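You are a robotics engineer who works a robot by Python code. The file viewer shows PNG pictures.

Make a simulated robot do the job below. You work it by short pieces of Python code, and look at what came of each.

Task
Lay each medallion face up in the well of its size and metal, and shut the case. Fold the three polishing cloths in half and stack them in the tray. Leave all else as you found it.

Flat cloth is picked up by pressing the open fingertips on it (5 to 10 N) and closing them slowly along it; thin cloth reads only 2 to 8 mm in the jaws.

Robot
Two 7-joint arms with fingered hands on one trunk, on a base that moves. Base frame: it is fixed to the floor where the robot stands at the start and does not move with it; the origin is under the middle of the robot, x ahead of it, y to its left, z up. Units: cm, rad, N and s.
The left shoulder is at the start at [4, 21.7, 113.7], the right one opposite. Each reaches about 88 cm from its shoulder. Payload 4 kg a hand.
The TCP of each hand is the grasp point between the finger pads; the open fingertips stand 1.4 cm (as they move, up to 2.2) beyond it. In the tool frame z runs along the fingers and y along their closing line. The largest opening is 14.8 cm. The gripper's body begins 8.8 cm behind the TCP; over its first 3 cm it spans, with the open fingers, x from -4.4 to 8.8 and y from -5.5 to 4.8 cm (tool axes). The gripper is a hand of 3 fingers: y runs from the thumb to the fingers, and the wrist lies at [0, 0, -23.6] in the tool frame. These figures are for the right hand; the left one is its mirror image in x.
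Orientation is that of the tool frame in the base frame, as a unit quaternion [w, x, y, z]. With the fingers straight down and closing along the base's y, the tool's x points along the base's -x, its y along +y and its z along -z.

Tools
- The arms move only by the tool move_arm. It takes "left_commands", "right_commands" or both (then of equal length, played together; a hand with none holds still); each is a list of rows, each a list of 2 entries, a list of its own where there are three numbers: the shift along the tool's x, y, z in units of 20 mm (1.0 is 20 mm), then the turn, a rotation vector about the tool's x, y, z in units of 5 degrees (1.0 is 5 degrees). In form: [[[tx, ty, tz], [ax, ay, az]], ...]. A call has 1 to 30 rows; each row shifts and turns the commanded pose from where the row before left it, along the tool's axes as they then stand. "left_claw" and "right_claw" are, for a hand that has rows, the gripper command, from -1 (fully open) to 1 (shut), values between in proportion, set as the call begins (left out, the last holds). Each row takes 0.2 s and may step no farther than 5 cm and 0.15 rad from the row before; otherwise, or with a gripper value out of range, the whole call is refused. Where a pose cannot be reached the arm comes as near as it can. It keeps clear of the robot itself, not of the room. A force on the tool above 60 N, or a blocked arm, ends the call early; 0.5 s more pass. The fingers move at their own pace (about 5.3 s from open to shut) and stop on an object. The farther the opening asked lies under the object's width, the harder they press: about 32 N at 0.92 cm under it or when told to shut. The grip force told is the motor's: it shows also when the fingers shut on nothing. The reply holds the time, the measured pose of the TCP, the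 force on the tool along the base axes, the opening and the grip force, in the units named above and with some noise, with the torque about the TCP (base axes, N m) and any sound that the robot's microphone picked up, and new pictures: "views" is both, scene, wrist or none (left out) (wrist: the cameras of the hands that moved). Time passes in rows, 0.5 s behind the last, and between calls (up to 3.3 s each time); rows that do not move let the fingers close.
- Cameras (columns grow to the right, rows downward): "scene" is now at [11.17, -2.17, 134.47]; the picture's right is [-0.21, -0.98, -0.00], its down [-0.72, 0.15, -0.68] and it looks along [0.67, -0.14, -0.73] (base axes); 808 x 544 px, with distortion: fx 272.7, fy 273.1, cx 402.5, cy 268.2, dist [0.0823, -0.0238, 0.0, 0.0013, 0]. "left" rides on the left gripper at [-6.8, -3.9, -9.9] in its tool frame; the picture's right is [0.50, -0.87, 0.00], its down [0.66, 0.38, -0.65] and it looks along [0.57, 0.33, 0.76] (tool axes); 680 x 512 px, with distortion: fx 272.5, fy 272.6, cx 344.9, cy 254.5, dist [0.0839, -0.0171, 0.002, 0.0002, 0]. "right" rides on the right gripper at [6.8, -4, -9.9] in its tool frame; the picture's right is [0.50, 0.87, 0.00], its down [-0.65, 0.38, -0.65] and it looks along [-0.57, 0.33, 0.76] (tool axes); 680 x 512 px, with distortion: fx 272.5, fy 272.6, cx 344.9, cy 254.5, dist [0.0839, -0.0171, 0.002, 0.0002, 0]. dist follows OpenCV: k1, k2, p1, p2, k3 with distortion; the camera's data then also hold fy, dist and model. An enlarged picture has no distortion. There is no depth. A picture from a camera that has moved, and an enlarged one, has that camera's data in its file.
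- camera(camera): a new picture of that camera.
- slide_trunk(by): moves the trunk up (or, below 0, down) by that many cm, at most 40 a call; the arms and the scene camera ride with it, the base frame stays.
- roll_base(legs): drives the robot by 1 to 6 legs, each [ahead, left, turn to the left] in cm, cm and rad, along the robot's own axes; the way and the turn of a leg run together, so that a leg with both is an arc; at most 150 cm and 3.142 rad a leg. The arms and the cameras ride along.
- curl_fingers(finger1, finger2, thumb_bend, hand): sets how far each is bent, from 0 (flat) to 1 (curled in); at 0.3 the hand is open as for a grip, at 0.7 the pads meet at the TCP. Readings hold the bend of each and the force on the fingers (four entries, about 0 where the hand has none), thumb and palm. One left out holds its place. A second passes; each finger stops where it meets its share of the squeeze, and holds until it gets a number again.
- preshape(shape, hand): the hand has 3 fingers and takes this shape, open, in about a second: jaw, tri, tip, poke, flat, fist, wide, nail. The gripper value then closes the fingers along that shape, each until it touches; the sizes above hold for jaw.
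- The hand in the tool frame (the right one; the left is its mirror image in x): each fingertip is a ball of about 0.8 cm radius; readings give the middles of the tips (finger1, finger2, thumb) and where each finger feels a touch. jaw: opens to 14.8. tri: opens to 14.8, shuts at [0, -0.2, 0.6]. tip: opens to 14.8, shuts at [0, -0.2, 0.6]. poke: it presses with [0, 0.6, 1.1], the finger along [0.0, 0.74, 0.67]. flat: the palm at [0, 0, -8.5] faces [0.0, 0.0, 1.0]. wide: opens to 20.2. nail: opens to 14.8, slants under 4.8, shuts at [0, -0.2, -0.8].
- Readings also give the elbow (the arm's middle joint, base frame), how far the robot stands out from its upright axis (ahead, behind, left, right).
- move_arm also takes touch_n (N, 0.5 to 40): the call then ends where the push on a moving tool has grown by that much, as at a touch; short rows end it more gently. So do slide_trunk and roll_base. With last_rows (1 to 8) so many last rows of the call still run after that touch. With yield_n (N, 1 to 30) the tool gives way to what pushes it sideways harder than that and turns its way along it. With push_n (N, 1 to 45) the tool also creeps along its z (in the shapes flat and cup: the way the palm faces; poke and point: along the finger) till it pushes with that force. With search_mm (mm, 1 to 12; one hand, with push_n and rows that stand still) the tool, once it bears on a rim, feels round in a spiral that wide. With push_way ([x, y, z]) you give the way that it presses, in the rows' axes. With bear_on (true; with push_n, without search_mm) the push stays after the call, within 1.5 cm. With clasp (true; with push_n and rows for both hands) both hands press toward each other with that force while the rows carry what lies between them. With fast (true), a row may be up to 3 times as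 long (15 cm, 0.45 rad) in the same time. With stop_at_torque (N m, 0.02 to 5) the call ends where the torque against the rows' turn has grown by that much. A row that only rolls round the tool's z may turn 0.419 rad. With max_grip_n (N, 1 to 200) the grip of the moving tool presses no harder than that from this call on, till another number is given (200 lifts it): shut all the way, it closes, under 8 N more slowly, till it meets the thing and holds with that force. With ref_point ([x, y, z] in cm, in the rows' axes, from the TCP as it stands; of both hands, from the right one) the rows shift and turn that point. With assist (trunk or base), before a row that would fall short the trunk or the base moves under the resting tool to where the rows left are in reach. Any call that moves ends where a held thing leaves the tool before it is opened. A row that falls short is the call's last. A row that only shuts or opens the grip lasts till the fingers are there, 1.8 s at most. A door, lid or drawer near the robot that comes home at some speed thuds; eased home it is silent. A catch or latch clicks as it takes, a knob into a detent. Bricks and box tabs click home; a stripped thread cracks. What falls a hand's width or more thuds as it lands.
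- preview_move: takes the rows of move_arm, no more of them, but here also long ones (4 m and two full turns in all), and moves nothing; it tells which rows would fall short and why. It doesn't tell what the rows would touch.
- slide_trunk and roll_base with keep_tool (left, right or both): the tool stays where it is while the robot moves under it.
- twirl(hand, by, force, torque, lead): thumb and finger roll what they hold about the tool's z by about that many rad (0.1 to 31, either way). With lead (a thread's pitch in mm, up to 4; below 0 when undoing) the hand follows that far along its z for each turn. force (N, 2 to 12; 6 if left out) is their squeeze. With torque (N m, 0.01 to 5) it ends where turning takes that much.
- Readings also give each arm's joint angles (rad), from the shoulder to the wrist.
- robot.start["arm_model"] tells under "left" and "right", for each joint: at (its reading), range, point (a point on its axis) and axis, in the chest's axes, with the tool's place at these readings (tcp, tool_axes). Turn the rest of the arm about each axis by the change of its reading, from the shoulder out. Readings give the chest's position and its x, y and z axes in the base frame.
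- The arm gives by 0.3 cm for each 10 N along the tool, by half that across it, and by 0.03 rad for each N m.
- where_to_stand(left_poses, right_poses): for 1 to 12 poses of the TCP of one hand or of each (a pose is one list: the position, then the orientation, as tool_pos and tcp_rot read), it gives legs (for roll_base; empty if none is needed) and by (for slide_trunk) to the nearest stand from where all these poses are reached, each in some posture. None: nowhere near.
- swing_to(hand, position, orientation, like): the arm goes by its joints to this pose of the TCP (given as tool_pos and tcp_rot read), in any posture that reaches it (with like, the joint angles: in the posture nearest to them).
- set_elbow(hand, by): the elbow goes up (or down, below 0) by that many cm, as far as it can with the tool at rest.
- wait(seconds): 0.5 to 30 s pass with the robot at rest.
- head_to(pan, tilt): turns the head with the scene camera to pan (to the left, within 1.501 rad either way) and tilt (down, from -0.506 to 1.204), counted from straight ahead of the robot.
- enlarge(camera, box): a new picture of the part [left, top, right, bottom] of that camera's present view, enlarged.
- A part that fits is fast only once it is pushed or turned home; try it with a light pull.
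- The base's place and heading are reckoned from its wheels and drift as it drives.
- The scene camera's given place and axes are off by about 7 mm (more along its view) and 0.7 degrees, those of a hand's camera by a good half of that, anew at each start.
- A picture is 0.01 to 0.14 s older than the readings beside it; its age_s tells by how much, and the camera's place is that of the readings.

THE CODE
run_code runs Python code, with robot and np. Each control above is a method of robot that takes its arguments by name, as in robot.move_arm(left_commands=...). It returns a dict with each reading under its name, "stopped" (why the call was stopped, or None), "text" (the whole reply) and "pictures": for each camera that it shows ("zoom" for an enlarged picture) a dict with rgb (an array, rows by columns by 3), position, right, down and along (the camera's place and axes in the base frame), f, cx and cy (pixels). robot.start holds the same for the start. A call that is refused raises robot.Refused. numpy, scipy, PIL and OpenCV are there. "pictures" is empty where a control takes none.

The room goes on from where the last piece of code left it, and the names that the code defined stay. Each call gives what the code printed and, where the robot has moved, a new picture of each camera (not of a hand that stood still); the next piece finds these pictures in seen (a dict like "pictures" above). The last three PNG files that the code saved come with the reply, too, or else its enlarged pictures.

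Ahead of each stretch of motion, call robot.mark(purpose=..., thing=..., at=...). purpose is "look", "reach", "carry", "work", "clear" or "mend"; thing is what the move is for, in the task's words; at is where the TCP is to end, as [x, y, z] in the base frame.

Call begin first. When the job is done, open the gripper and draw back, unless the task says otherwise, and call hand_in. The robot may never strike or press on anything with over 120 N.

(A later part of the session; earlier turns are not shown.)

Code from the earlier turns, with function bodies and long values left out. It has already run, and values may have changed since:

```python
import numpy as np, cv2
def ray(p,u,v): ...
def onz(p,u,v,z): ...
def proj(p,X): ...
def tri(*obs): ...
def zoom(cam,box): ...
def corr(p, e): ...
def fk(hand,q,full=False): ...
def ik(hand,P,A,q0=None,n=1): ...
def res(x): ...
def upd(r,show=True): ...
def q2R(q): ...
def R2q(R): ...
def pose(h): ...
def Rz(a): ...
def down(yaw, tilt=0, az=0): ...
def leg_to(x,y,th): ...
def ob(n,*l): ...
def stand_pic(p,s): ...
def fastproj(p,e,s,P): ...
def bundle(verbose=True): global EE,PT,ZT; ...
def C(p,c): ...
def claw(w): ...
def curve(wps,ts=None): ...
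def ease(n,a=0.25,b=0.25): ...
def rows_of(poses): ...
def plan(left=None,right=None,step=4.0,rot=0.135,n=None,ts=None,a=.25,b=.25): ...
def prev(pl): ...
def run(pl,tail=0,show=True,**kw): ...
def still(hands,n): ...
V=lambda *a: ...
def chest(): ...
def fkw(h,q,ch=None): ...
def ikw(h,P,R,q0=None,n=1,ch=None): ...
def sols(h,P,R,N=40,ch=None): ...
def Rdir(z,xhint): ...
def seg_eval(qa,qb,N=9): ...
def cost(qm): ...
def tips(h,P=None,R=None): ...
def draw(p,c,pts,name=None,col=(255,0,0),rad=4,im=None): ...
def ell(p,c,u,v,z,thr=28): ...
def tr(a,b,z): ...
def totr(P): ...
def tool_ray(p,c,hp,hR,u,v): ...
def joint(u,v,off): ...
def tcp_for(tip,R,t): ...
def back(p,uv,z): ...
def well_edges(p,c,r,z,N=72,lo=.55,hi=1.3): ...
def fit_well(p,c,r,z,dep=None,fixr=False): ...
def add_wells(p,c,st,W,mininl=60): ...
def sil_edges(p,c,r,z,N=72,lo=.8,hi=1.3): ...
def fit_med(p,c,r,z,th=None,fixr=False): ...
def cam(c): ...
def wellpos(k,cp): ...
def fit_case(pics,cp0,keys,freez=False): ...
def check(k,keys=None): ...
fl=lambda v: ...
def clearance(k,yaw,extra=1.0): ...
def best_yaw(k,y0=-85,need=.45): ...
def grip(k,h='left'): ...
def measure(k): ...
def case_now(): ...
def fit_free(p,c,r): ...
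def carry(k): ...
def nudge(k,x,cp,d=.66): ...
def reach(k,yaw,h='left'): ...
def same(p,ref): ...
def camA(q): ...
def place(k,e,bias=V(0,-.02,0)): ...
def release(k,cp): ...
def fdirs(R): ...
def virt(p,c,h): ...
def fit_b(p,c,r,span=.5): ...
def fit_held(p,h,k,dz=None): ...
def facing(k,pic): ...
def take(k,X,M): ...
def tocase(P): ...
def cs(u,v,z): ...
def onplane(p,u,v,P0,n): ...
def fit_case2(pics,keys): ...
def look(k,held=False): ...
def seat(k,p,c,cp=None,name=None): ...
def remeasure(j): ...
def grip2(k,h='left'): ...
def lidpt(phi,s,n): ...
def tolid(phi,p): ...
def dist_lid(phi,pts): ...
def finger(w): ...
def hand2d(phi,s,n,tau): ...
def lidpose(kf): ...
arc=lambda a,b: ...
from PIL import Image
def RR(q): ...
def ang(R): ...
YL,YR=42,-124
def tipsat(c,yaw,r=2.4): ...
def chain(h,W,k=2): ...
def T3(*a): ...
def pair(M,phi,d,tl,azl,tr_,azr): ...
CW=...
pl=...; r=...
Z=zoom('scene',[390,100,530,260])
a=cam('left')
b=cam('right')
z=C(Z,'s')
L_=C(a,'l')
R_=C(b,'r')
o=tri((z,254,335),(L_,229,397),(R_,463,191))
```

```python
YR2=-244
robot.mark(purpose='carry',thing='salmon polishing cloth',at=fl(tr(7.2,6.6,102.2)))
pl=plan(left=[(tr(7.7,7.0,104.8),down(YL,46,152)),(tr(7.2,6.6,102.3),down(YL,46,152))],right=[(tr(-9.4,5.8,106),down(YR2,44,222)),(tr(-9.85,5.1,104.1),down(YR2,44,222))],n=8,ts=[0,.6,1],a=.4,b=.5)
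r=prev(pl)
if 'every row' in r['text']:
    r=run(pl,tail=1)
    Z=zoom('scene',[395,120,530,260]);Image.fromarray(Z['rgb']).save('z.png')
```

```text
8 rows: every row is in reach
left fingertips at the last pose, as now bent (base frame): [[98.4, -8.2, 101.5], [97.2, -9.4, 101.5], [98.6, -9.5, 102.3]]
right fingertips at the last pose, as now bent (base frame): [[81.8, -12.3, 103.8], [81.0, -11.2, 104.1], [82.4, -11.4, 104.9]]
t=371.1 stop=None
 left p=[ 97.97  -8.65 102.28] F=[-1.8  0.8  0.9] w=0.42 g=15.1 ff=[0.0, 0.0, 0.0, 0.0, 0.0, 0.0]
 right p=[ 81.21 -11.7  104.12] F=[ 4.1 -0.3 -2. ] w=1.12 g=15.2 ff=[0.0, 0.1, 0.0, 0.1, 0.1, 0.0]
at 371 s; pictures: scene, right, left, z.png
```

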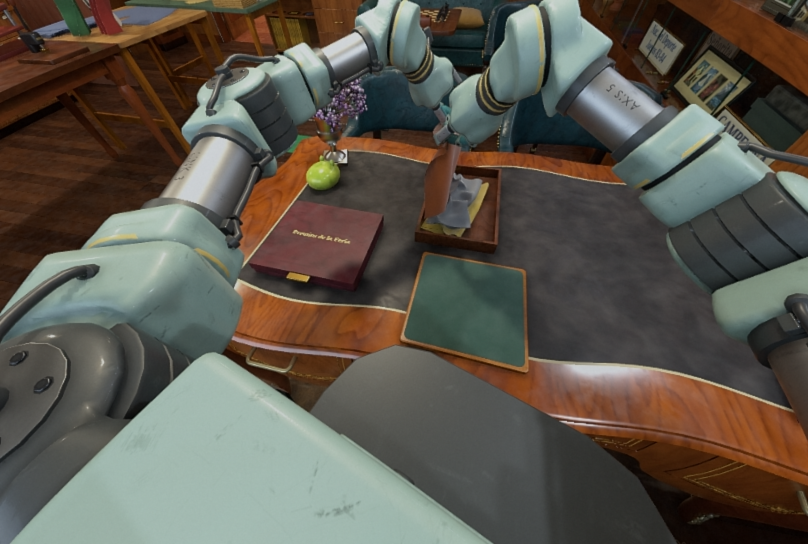

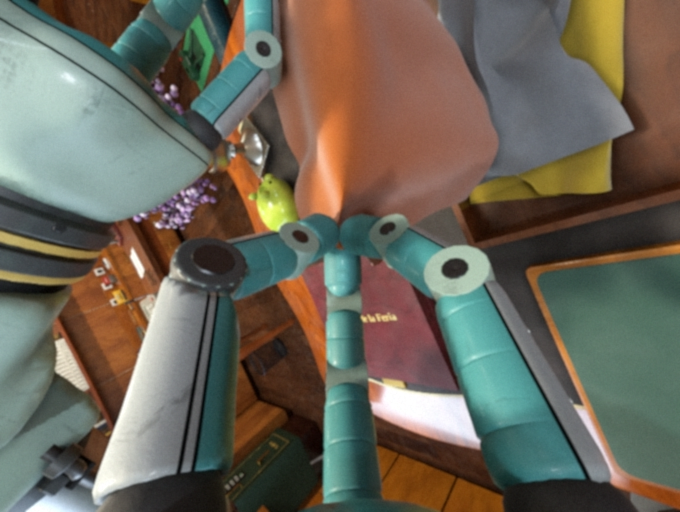

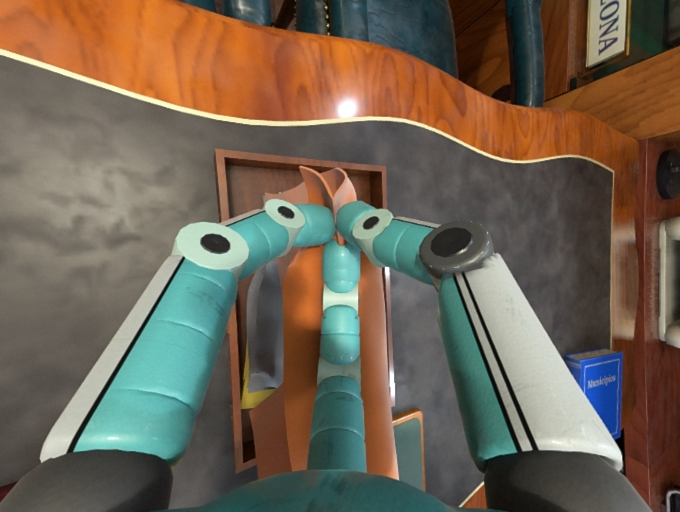

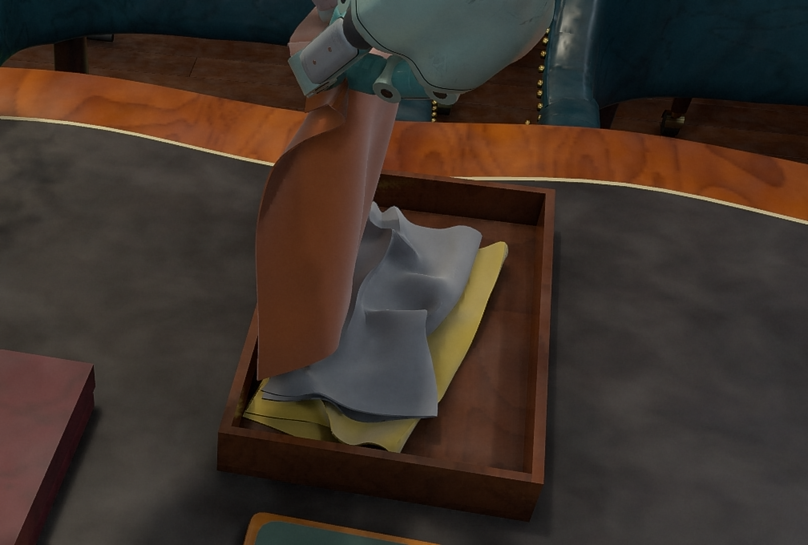

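```python
Z=zoom('scene',[395,120,530,260]);a=cam('left');b=cam('right')
z=C(Z,'s');L_=C(a,'l');R_=C(b,'r')
Image.fromarray(Z['rgb']).save('z.png')
ZL=zoom('left',[200,140,420,305]);Image.fromarray(ZL['rgb']).save('zl.png')
o=tri((z,258,378),(L_,249,412),(R_,470,196));print(totr(o[0]),o[1])
print([totr(onz(L_,266,194,h)) for h in(80.6,81.5,82.5,83.5)])
o=tri((z,338,352),(R_,498,140));print(totr(o[0]),o[1])
for u,v in((470,60),(440,15)): print([totr(onz(R_,u,v,h)) for h in(82.5,83.5)])
```

```text
[-10.54   8.21  83.25] [0.24, 0.15, 0.37]
[array([12.37,  4.94, 80.6 ]), array([12.22,  5.13, 81.5 ]), array([12.06,  5.35, 82.5 ]), array([11.9 ,  5.56, 83.5 ])]
[-6.9   3.69 83.56] [0.06, 0.06]
[array([ 0.63,  3.86, 82.5 ]), array([ 0.3 ,  3.59, 83.5 ])]
[array([ 5.51,  4.8 , 82.5 ]), array([ 5.03,  4.5 , 83.5 ])]
at 373 s; pictures: z.png, zl.png
```

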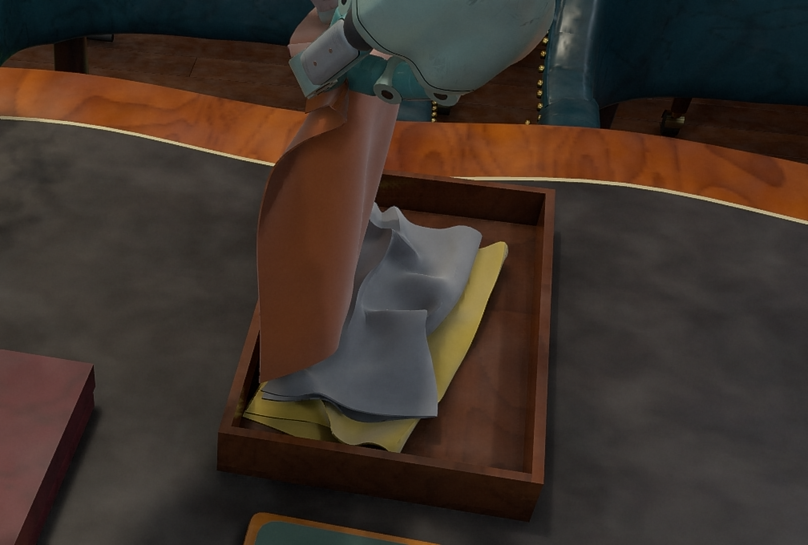

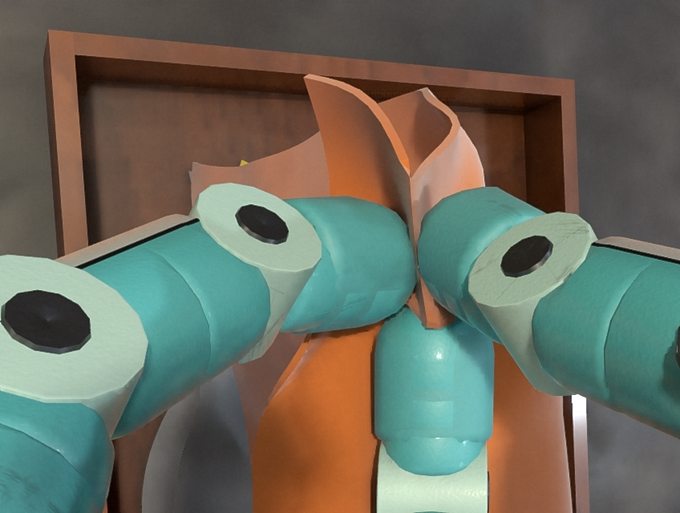

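```python
robot.mark(purpose='work',thing='salmon polishing cloth',at=fl(tr(7.7,-5.9,91.2)))
Lp=[(7.2,7.0,101.3,46),(7.25,5.6,100.3,46),(7.35,1.8,97.4,47),(7.5,-2.5,93.9,48),(7.7,-5.9,91.2,49)]
Rp=[(-9.7,6.0,102.9),(-9.6,4.7,101.9),(-9.5,1.0,98.9),(-9.35,-2.8,95.2),(-9.2,-5.6,92.3)]
pl=plan(left=[(tr(a_,b_,z_),down(YL,t,152)) for a_,b_,z_,t in Lp],right=[(tr(*p),down(YR2,44,222)) for p in Rp],step=1.3,ts=[0,2.2,4.7,9.7,15.2,19.5],a=.1,b=.2)
r=prev(pl)
if 'every row' in r['text']:
    r=run(pl)
    Z=zoom('scene',[405,140,525,260]);Image.fromarray(Z['rgb']).save('z.png')
```

```text
18 rows: every row is in reach
left fingertips at the last pose, as now bent (base frame): [[100.2, -20.6, 90.4], [99.0, -21.8, 90.4], [100.4, -21.9, 91.3]]
right fingertips at the last pose, as now bent (base frame): [[83.5, -22.8, 92.0], [82.6, -21.7, 92.3], [84.0, -21.9, 93.1]]
t=376.6 stop=None
 left p=[ 99.73 -21.09  91.11] F=[-1.7  0.9  0.8] w=0.42 g=15.3 ff=[0.0, 0.0, 0.0, 0.0, 0.1, 0.0]
 right p=[ 82.86 -22.34  92.33] F=[ 3.1 -0.3 -1.7] w=1.12 g=14.6 ff=[0.1, 0.1, 0.1, 0.0, 0.0, 0.0]
at 377 s; pictures: scene, right, left, z.png
```

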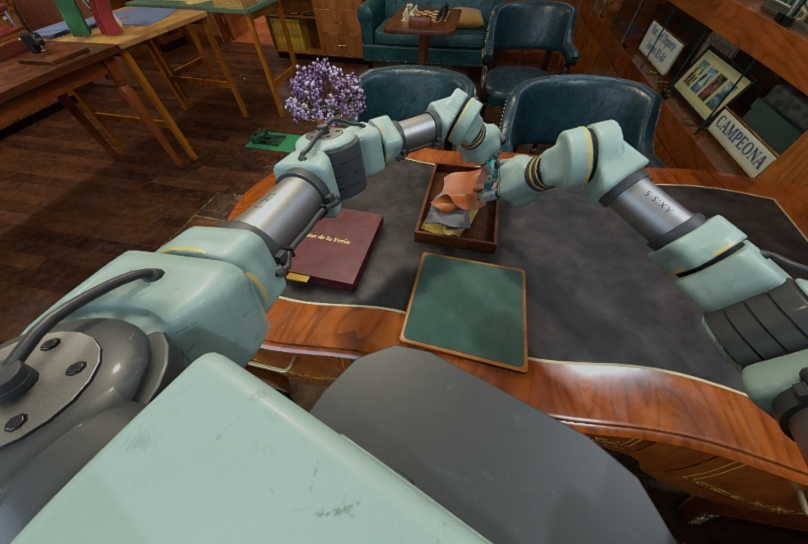

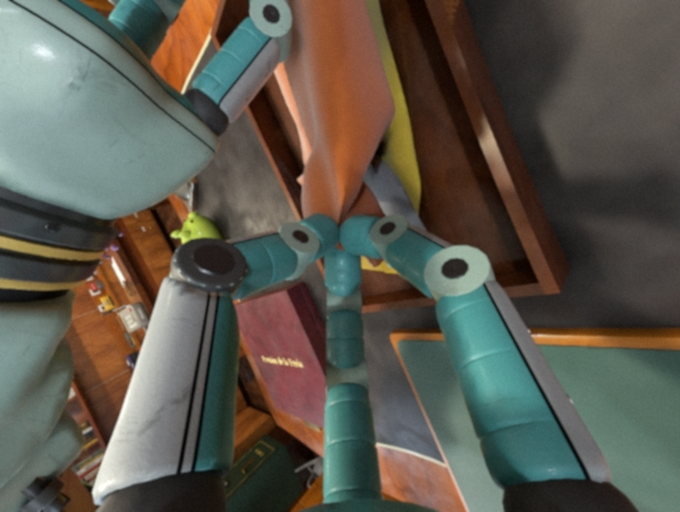

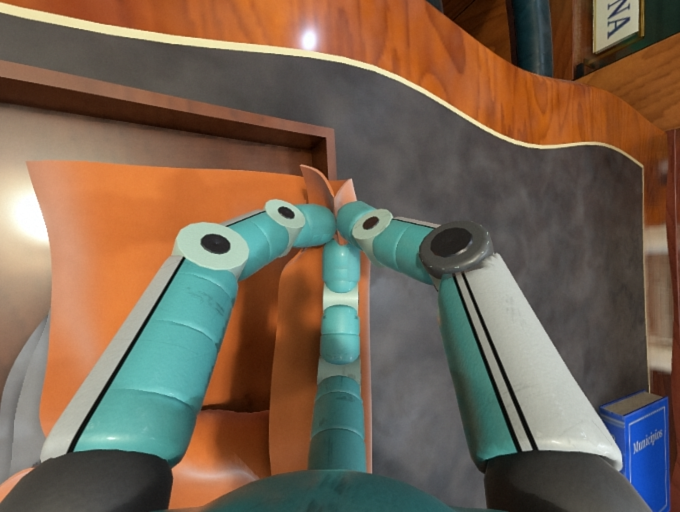

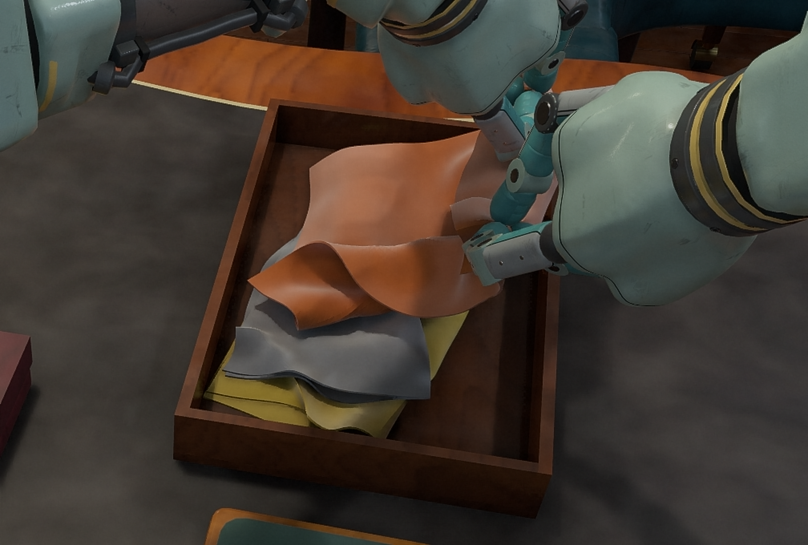

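```python
robot.mark(purpose='mend',thing='salmon polishing cloth',at=fl(tr(5.3,6.2,107.3)))
pl=plan(left=[(tr(7.4,0.5,97.8),down(YL,47,152)),(tr(6.9,5.0,103.5),down(YL,46,152)),(tr(5.3,6.2,107.3),down(YL,44,152))],
        right=[(tr(-9.5,0,98.3),down(YR2,44,222)),(tr(-10.1,4.3,103.7),down(YR2,43,222)),(tr(-11.7,5.2,107.2),down(YR2,41,222))],step=2.0,ts=[0,9,16.5,21],a=.2,b=.35)
r=prev(pl)
if 'every row' in r['text']:
    r=run(pl,tail=1)
    Z=zoom('scene',[395,120,530,260]);Image.fromarray(Z['rgb']).save('z.png')
```

```text
14 rows: every row is in reach
left fingertips at the last pose, as now bent (base frame): [[96.6, -8.7, 106.6], [95.3, -9.8, 106.6], [96.8, -10.0, 107.3]]
right fingertips at the last pose, as now bent (base frame): [[79.8, -12.2, 106.8], [79.1, -11.1, 107.1], [80.6, -11.3, 108.0]]
t=380.2 stop=None
 left p=[ 96.17  -9.11 107.35] F=[-0.5  1.9 -0.9] w=0.42 g=15.3 ff=[0.0, 0.0, 0.0, 0.0, 0.0, 0.1]
 right p=[ 79.29 -11.68 107.24] F=[ 1.6 -0.3 -1.7] w=1.09 g=14.7 ff=[0.0, 0.1, 0.0, 0.0, 0.1, 0.0]
at 380 s; pictures: scene, right, left, z.png
```

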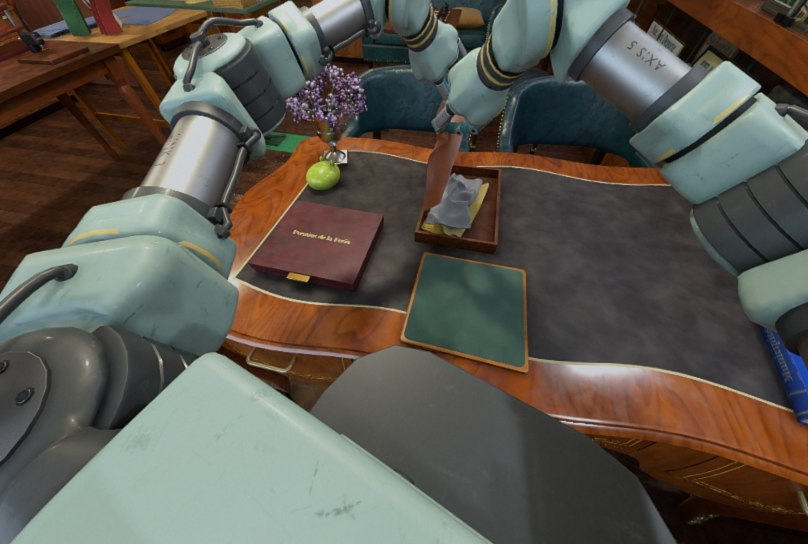

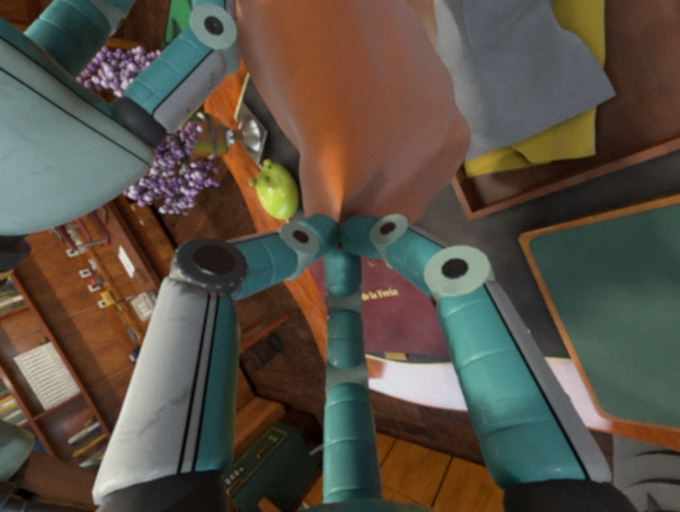

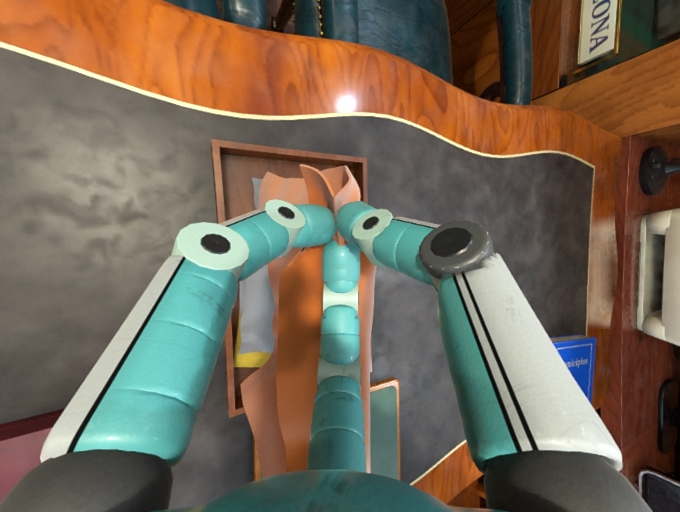

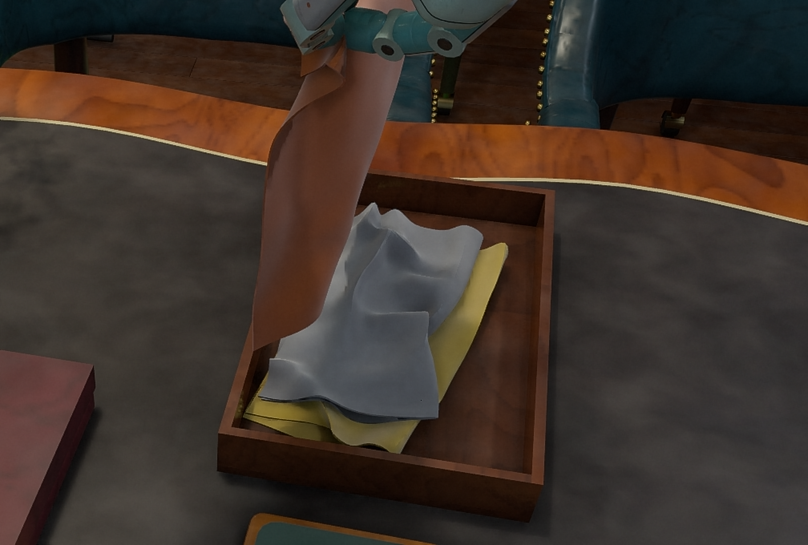

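```python
Z=zoom('scene',[395,120,530,260]);a=cam('left');b=cam('right')
z=C(Z,'s');L_=C(a,'l');R_=C(b,'r')
Image.fromarray(Z['rgb']).save('z.png')
ZL=zoom('left',[170,150,430,500]);Image.fromarray(ZL['rgb']).save('zl.png')
ZR=zoom('right',[220,0,560,260]);Image.fromarray(ZR['rgb']).save('zr.png')
o=tri((z,252,351),(L_,240,385),(R_,455,178));print(totr(o[0]),o[1])
print([totr(onz(L_,267,171,h)) for h in(85,86,87,88)])
o=tri((z,318,320),(R_,470,140));print(totr(o[0]),o[1])
for u,v in((455,95),(440,45),(415,5)): print([totr(onz(R_,u,v,h)) for h in(86,87)])
```

```text
[-11.07   8.6   86.06] [0.22, 0.19, 0.36]
[array([12.73,  4.54, 85.  ]), array([12.51,  4.75, 86.  ]), array([12.29,  4.96, 87.  ]), array([12.07,  5.16, 88.  ])]
[-8.42  5.15 87.24] [0.07, 0.07]
[array([-3.99,  5.37, 86.  ]), array([-4.21,  5.06, 87.  ])]
[array([ 0.43,  5.02, 86.  ]), array([ 0.06,  4.72, 87.  ])]
[array([ 4.62,  5.72, 86.  ]), array([ 4.11,  5.4 , 87.  ])]
at 381 s; pictures: z.png, zl.png, zr.png
```

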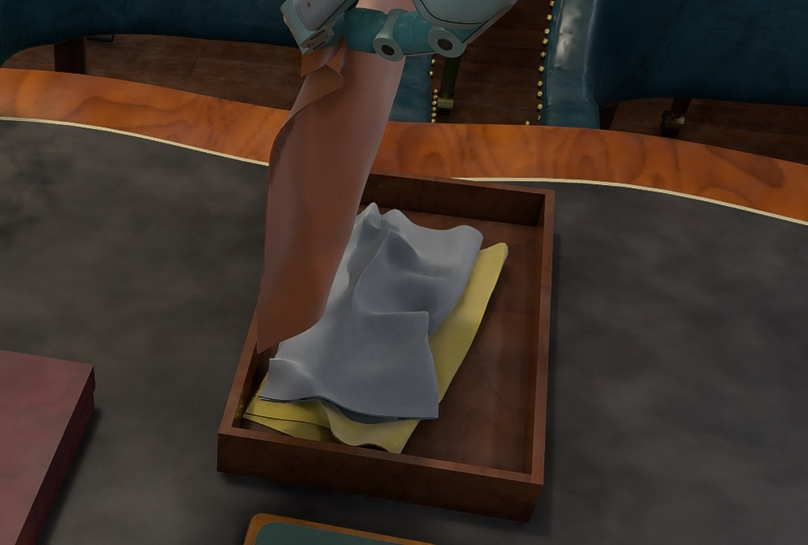

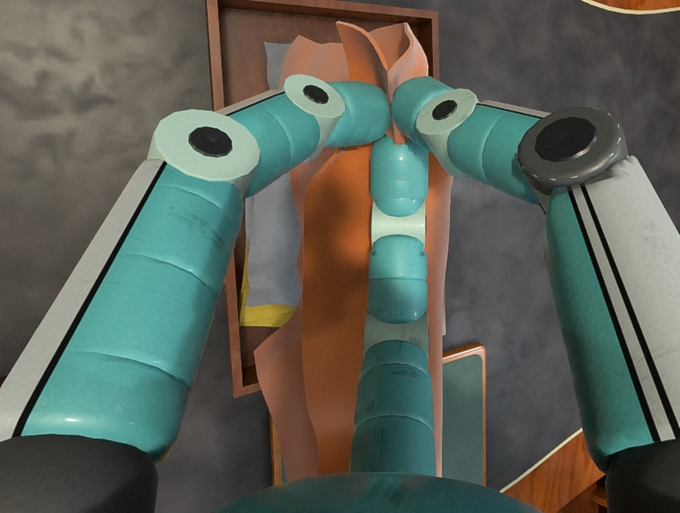

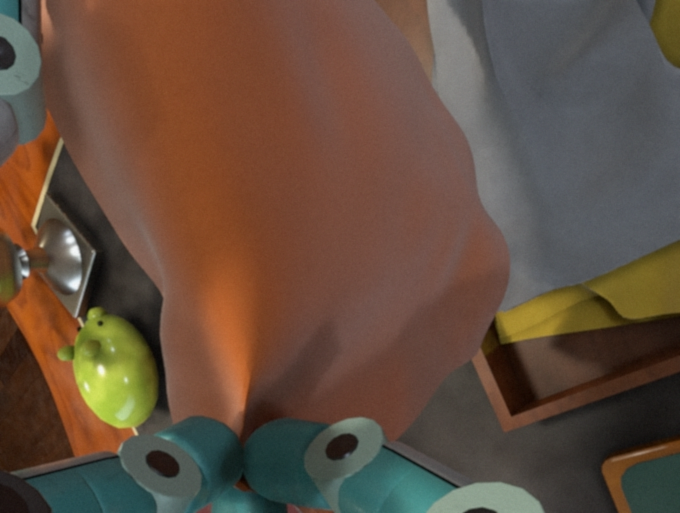

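```python
robot.mark(purpose='carry',thing='salmon polishing cloth',at=fl(tr(4.0,6.8,105.2)))
pl=plan(left=[(tr(4.0,6.8,105.2),down(YL,42,152))],right=[(tr(-12.85,5.6,104.1),down(-206,33,226))],rot=.1,a=.3,b=.4)
r=prev(pl)
if 'every row' in r['text']:
    r=run(pl,tail=2)
    Z=zoom('scene',[395,120,530,260]);Image.fromarray(Z['rgb']).save('z.png')
```

```text
9 rows: every row is in reach
left fingertips at the last pose, as now bent (base frame): [[95.2, -8.3, 104.4], [94.0, -9.4, 104.5], [95.5, -9.6, 105.2]]
right fingertips at the last pose, as now bent (base frame): [[78.8, -11.7, 103.8], [77.7, -11.1, 103.7], [78.8, -10.3, 104.6]]
t=383.6 stop=None
 left p=[ 94.87  -8.73 105.13] F=[-0.5  0.9  0. ] w=0.42 g=15.3 ff=[0.0, 0.0, 0.0, 0.0, 0.0, 0.0]
 right p=[ 78.27 -11.43 104.16] F=[ 1.8 -0.3 -0.9] w=1.09 g=14.8 ff=[0.0, 0.1, 0.0, 0.0, 0.0, 0.0]
at 384 s; pictures: scene, right, left, z.png
```

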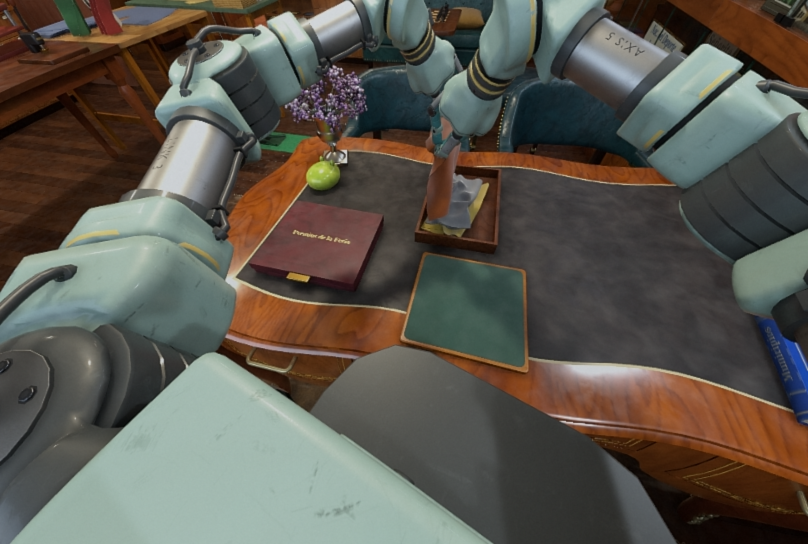

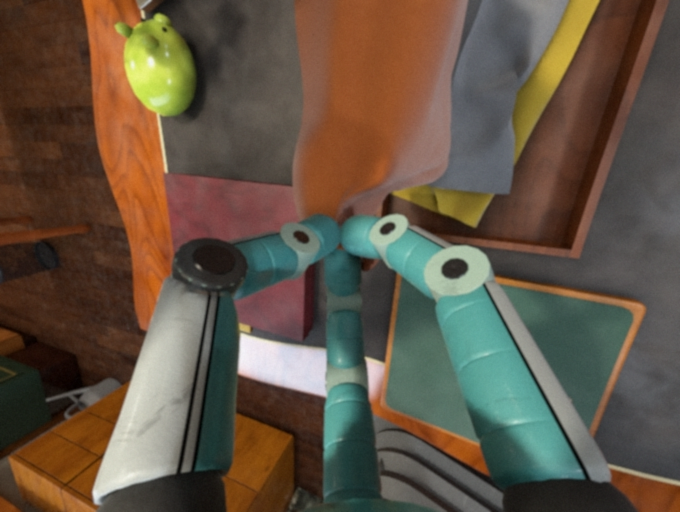

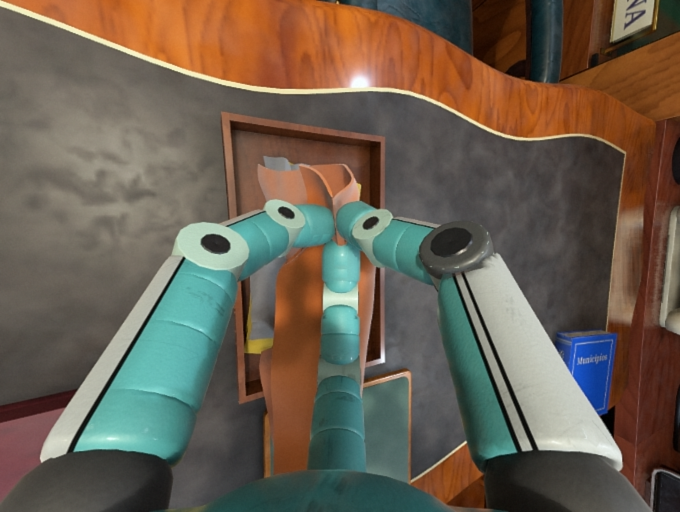

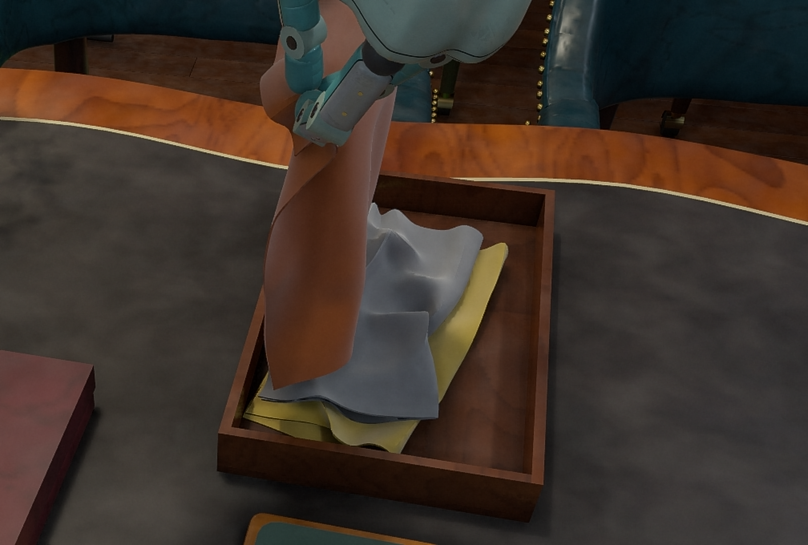

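```python
Z=zoom('scene',[405,150,505,250]);a=cam('left');b=cam('right')
z=C(Z,'s');L_=C(a,'l');R_=C(b,'r')
Image.fromarray(Z['rgb']).save('z.png')
ZL=zoom('left',[170,150,430,500]);Image.fromarray(ZL['rgb']).save('zl.png')
ZR=zoom('right',[260,0,580,260]);Image.fromarray(ZR['rgb']).save('zr.png')
```

```text
at 385 s; pictures: z.png, zl.png, zr.png
```

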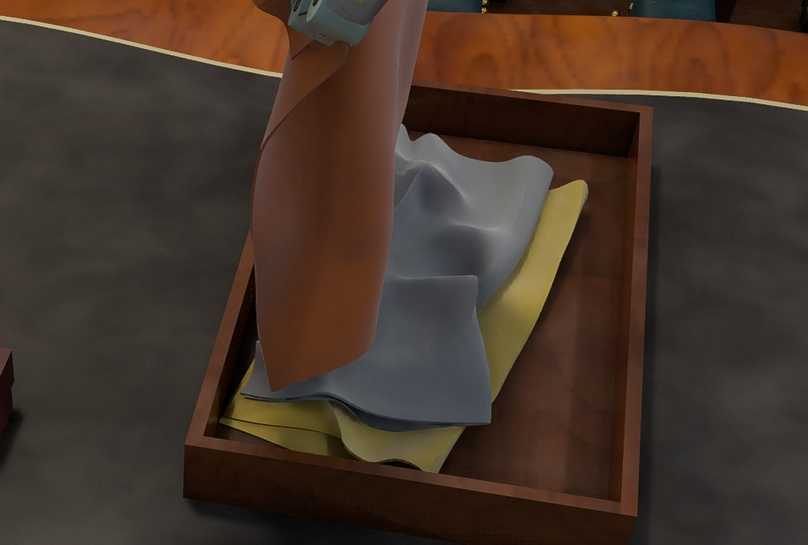

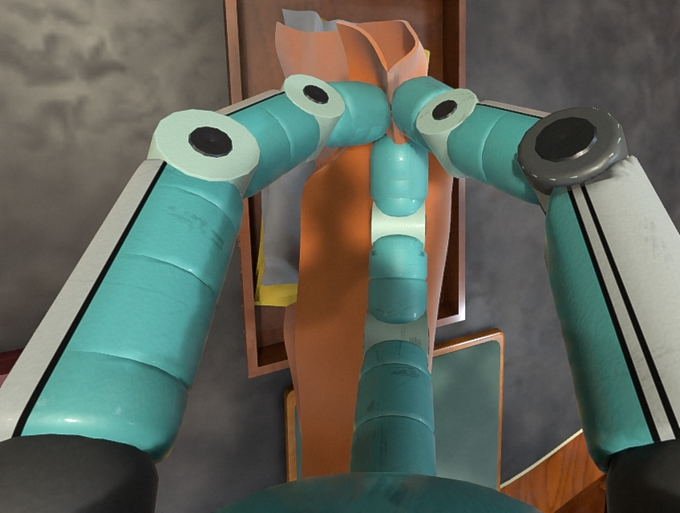

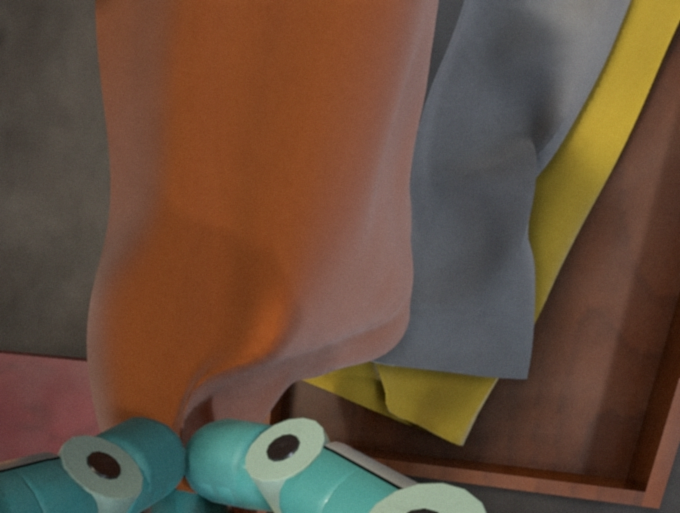

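```python
z=C(Z,'s');zl=C(ZL,'l');zr=C(ZR,'r')
o=tri((z,272,392),(zl,285,308));print(totr(o[0]),o[1],proj(zr,o[0][None]))
o=tri((z,375,345),(zr,409,315));print(totr(o[0]),o[1])
for u,v in((300,380),(375,360),(412,200),(425,100),(438,0)): print([totr(onz(zr,u,v,h)) for h in(83,84)])
print([totr(onz(zl,277,22,h)) for h in(84,85,86)])
print([totr(onz(z,272,392,h)) for h in(82,83,84)])
```

```text
[-11.23   6.73  82.94] [0.03, 0.03] [[319.33 374.84]]
[-7.89  2.45 83.84] [0.05, 0.05]
[array([-11.6 ,   7.77,  83.  ]), array([-11.53,   7.58,  84.  ])]
[array([-10.22,   3.87,  83.  ]), array([-10.19,   3.8 ,  84.  ])]
[array([-2.5 ,  3.24, 83.  ]), array([-2.7 ,  3.19, 84.  ])]
[array([ 1.76,  3.34, 83.  ]), array([ 1.42,  3.29, 84.  ])]
[array([ 5.66,  3.44, 83.  ]), array([ 5.2 ,  3.38, 84.  ])]
[array([10.99,  6.58, 84.  ]), array([10.79,  6.74, 85.  ]), array([10.59,  6.9 , 86.  ])]
[array([-10.19,   6.82,  82.  ]), array([-11.29,   6.69,  83.  ]), array([-12.38,   6.57,  84.  ])]
at 385 s; pictures: none, as the robot has not moved
```

```python
robot.mark(purpose='work',thing='salmon polishing cloth',at=fl(tr(4.45,8.5,103.8)))
RL_=down(YL,42,152)
pl=plan(left=[(tr(1.4,7.3,105.3),RL_),(tr(0.95,7.6,104.4),RL_),(tr(2.5,8.0,104.1),RL_),(tr(4.45,8.5,103.8),RL_)],
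        right=[(tr(-15.45,6.2,104.0),down(-212,35,225)),(tr(-15.9,6.5,102.3),down(-216,37,225)),(tr(-14.35,7.0,102.0),down(-220,38,224)),(tr(-12.4,7.5,101.9),down(-224,40,224))],n=16,ts=[0,4,7.5,10,13],a=.15,b=.2)
r=prev(pl)
if 'every row' in r['text']:
    r=run(pl,tail=1)
    Z=zoom('scene',[405,150,505,250]);Image.fromarray(Z['rgb']).save('z.png')
```

```text
16 rows: every row is in reach
left fingertips at the last pose, as now bent (base frame): [[95.5, -6.5, 103.1], [94.3, -7.7, 103.2], [95.8, -7.8, 103.8]]
right fingertips at the last pose, as now bent (base frame): [[79.1, -9.9, 101.5], [78.1, -9.0, 101.6], [79.3, -8.7, 102.5]]
t=389.6 stop=None
 left p=[ 95.1   -7.21 103.8 ] F=[0.7 0.9 0. ] w=0.42 g=15.0 ff=[0.0, 0.1, 0.1, 0.0, 0.1, 0.0]
 right p=[ 78.37  -9.75 101.83] F=[ 1.  -0.4 -1.3] w=1.09 g=15.1 ff=[0.0, 0.0, 0.1, 0.0, 0.0, 0.0]
at 390 s; pictures: scene, right, left, z.png
```

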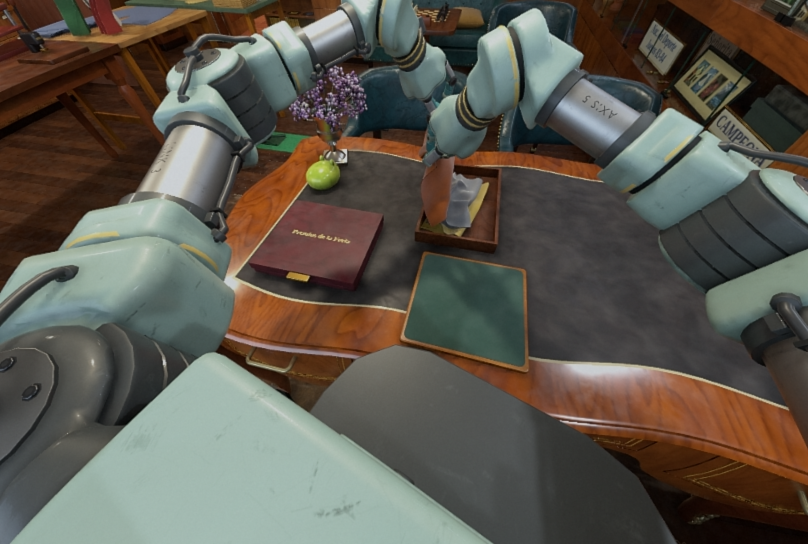

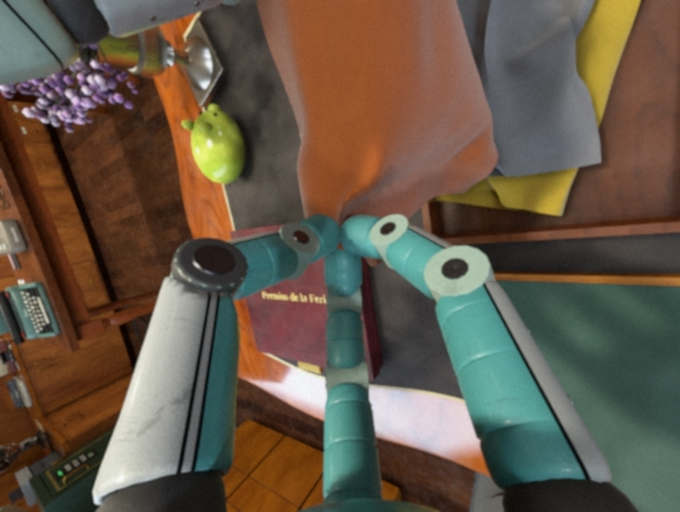

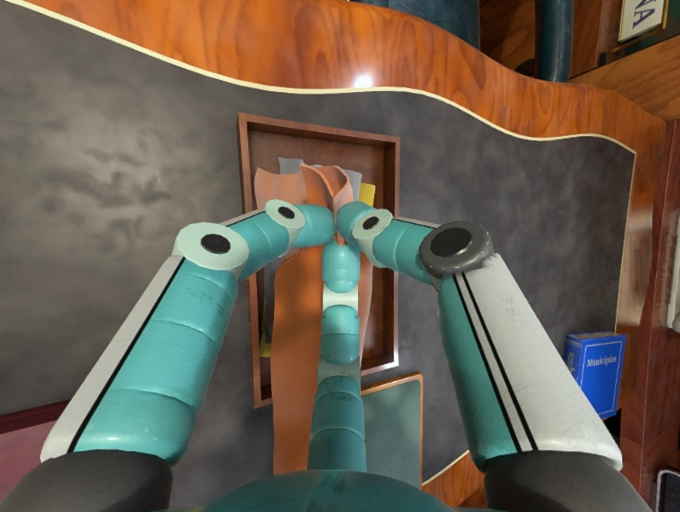

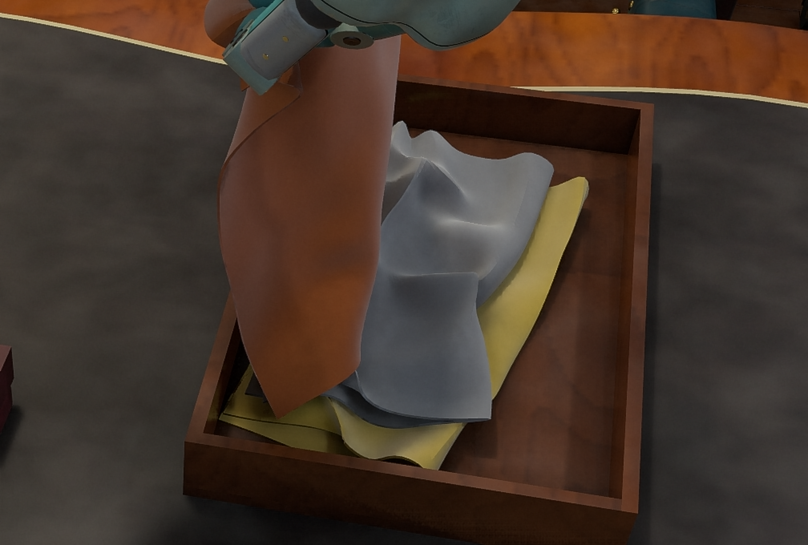

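```python
robot.mark(purpose='work',thing='salmon polishing cloth',at=fl(tr(2.3,2.2,99.3)))
pl=plan(left=[(tr(3.0,5.6,102.2),RL_),(tr(2.3,2.2,99.3),down(YL,42,152))],
        right=[(tr(-13.85,4.6,100.7),down(-228,40,228)),(tr(-14.6,1.2,98.3),down(-232,40,232))],n=9,ts=[0,1,2.1],a=.2,b=.2)
r=prev(pl)
if 'every row' in r['text']:
    r=run(pl)
    Z=zoom('scene',[405,150,505,250]);Image.fromarray(Z['rgb']).save('z.png')
```

```text
9 rows: every row is in reach
left fingertips at the last pose, as now bent (base frame): [[94.0, -12.8, 98.6], [92.8, -13.9, 98.6], [94.3, -14.1, 99.3]]
right fingertips at the last pose, as now bent (base frame): [[77.4, -16.1, 97.9], [76.5, -15.2, 98.2], [77.9, -15.1, 98.9]]
t=392.0 stop=None
 left p=[ 93.5  -13.4   99.34] F=[0.1 1.4 0.4] w=0.42 g=15.1 ff=[0.0, 0.0, 0.0, 0.0, 0.0, 0.0]
 right p=[ 76.74 -15.95  98.31] F=[ 1.4 -0.5 -1. ] w=1.09 g=15.1 ff=[0.0, 0.1, 0.0, 0.0, 0.1, 0.0]
at 392 s; pictures: scene, right, left, z.png
```

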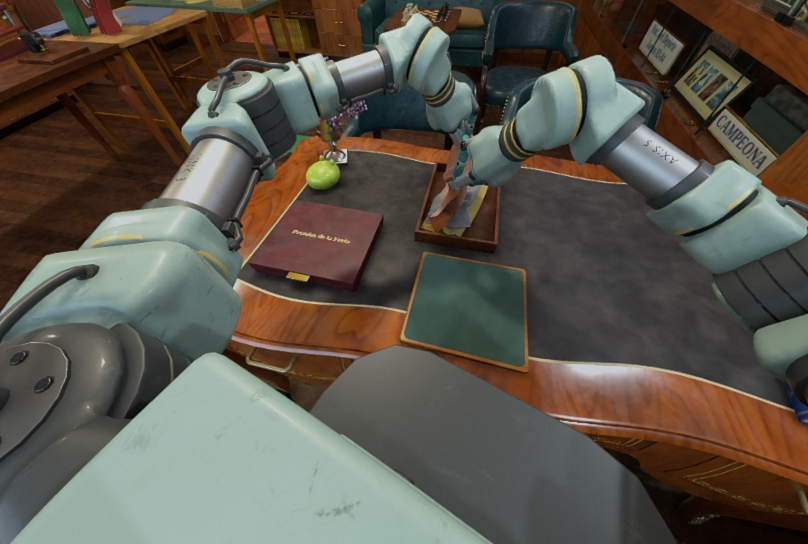

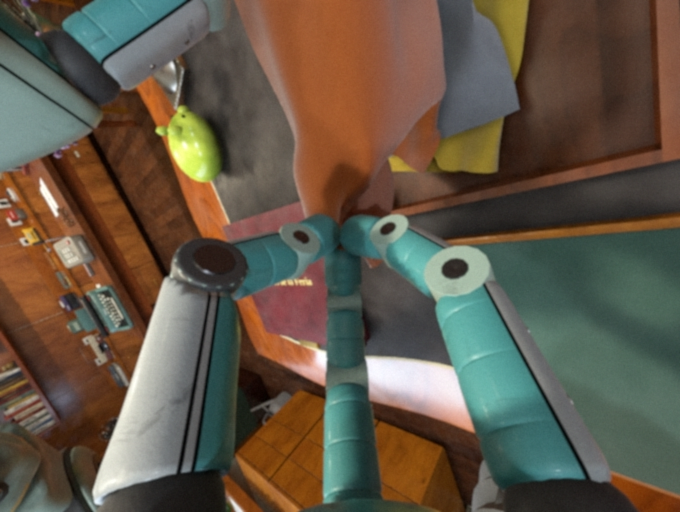

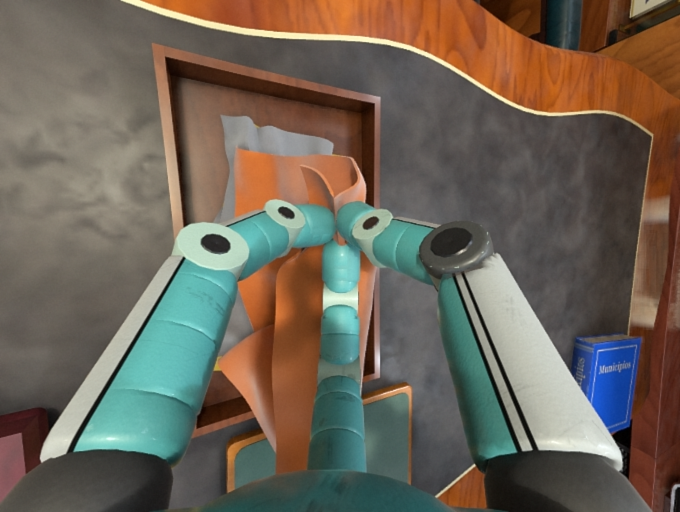

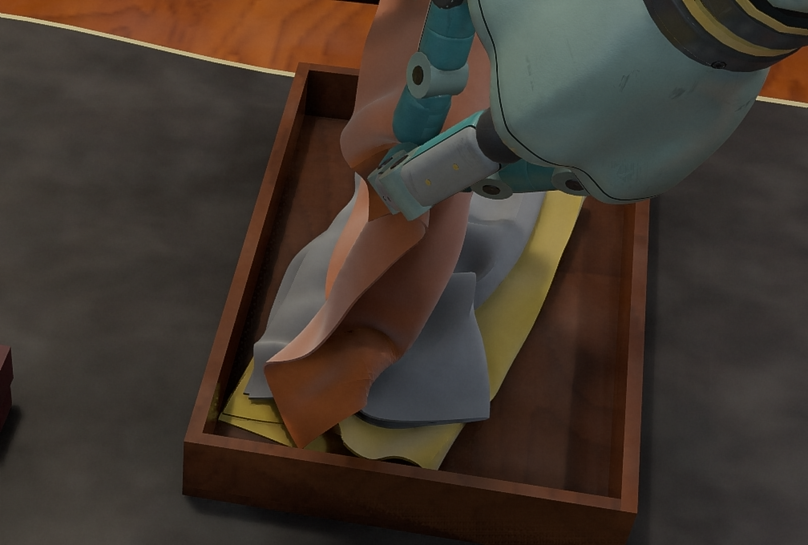

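```python
robot.mark(purpose='mend',thing='salmon polishing cloth',at=fl(tr(0.7,6.0,110.2)))
pl=plan(left=[(tr(1.8,4.8,104.5),down(YL,43,152)),(tr(0.7,6.0,110.2),down(YL,44,152))],
        right=[(tr(-15.15,3.8,102.2),down(-238,42,226)),(tr(-16.0,5.0,106.0),down(-246,44,224))],n=9,ts=[0,1,2],a=.25,b=.4)
r=prev(pl)
if 'every row' in r['text']:
    r=run(pl,tail=2)
    Z=zoom('scene',[395,120,530,260]);Image.fromarray(Z['rgb']).save('z.png')
```

```text
9 rows: every row is in reach
left fingertips at the last pose, as now bent (base frame): [[92.2, -9.2, 109.4], [91.0, -10.4, 109.5], [92.4, -10.5, 110.2]]
right fingertips at the last pose, as now bent (base frame): [[75.8, -12.6, 105.6], [75.1, -11.5, 106.0], [76.4, -11.8, 106.7]]
t=394.5 stop=None
 left p=[ 91.71  -9.95 110.21] F=[-0.2  0.7 -0.7] w=0.42 g=15.2 ff=[0.0, 0.0, 0.0, 0.0, 0.0, 0.0]
 right p=[ 75.14 -12.33 106.07] F=[ 0.9 -0.1 -1.6] w=1.09 g=14.8 ff=[0.0, 0.0, 0.1, 0.0, 0.0, 0.0]
at 394 s; pictures: scene, right, left, z.png
```

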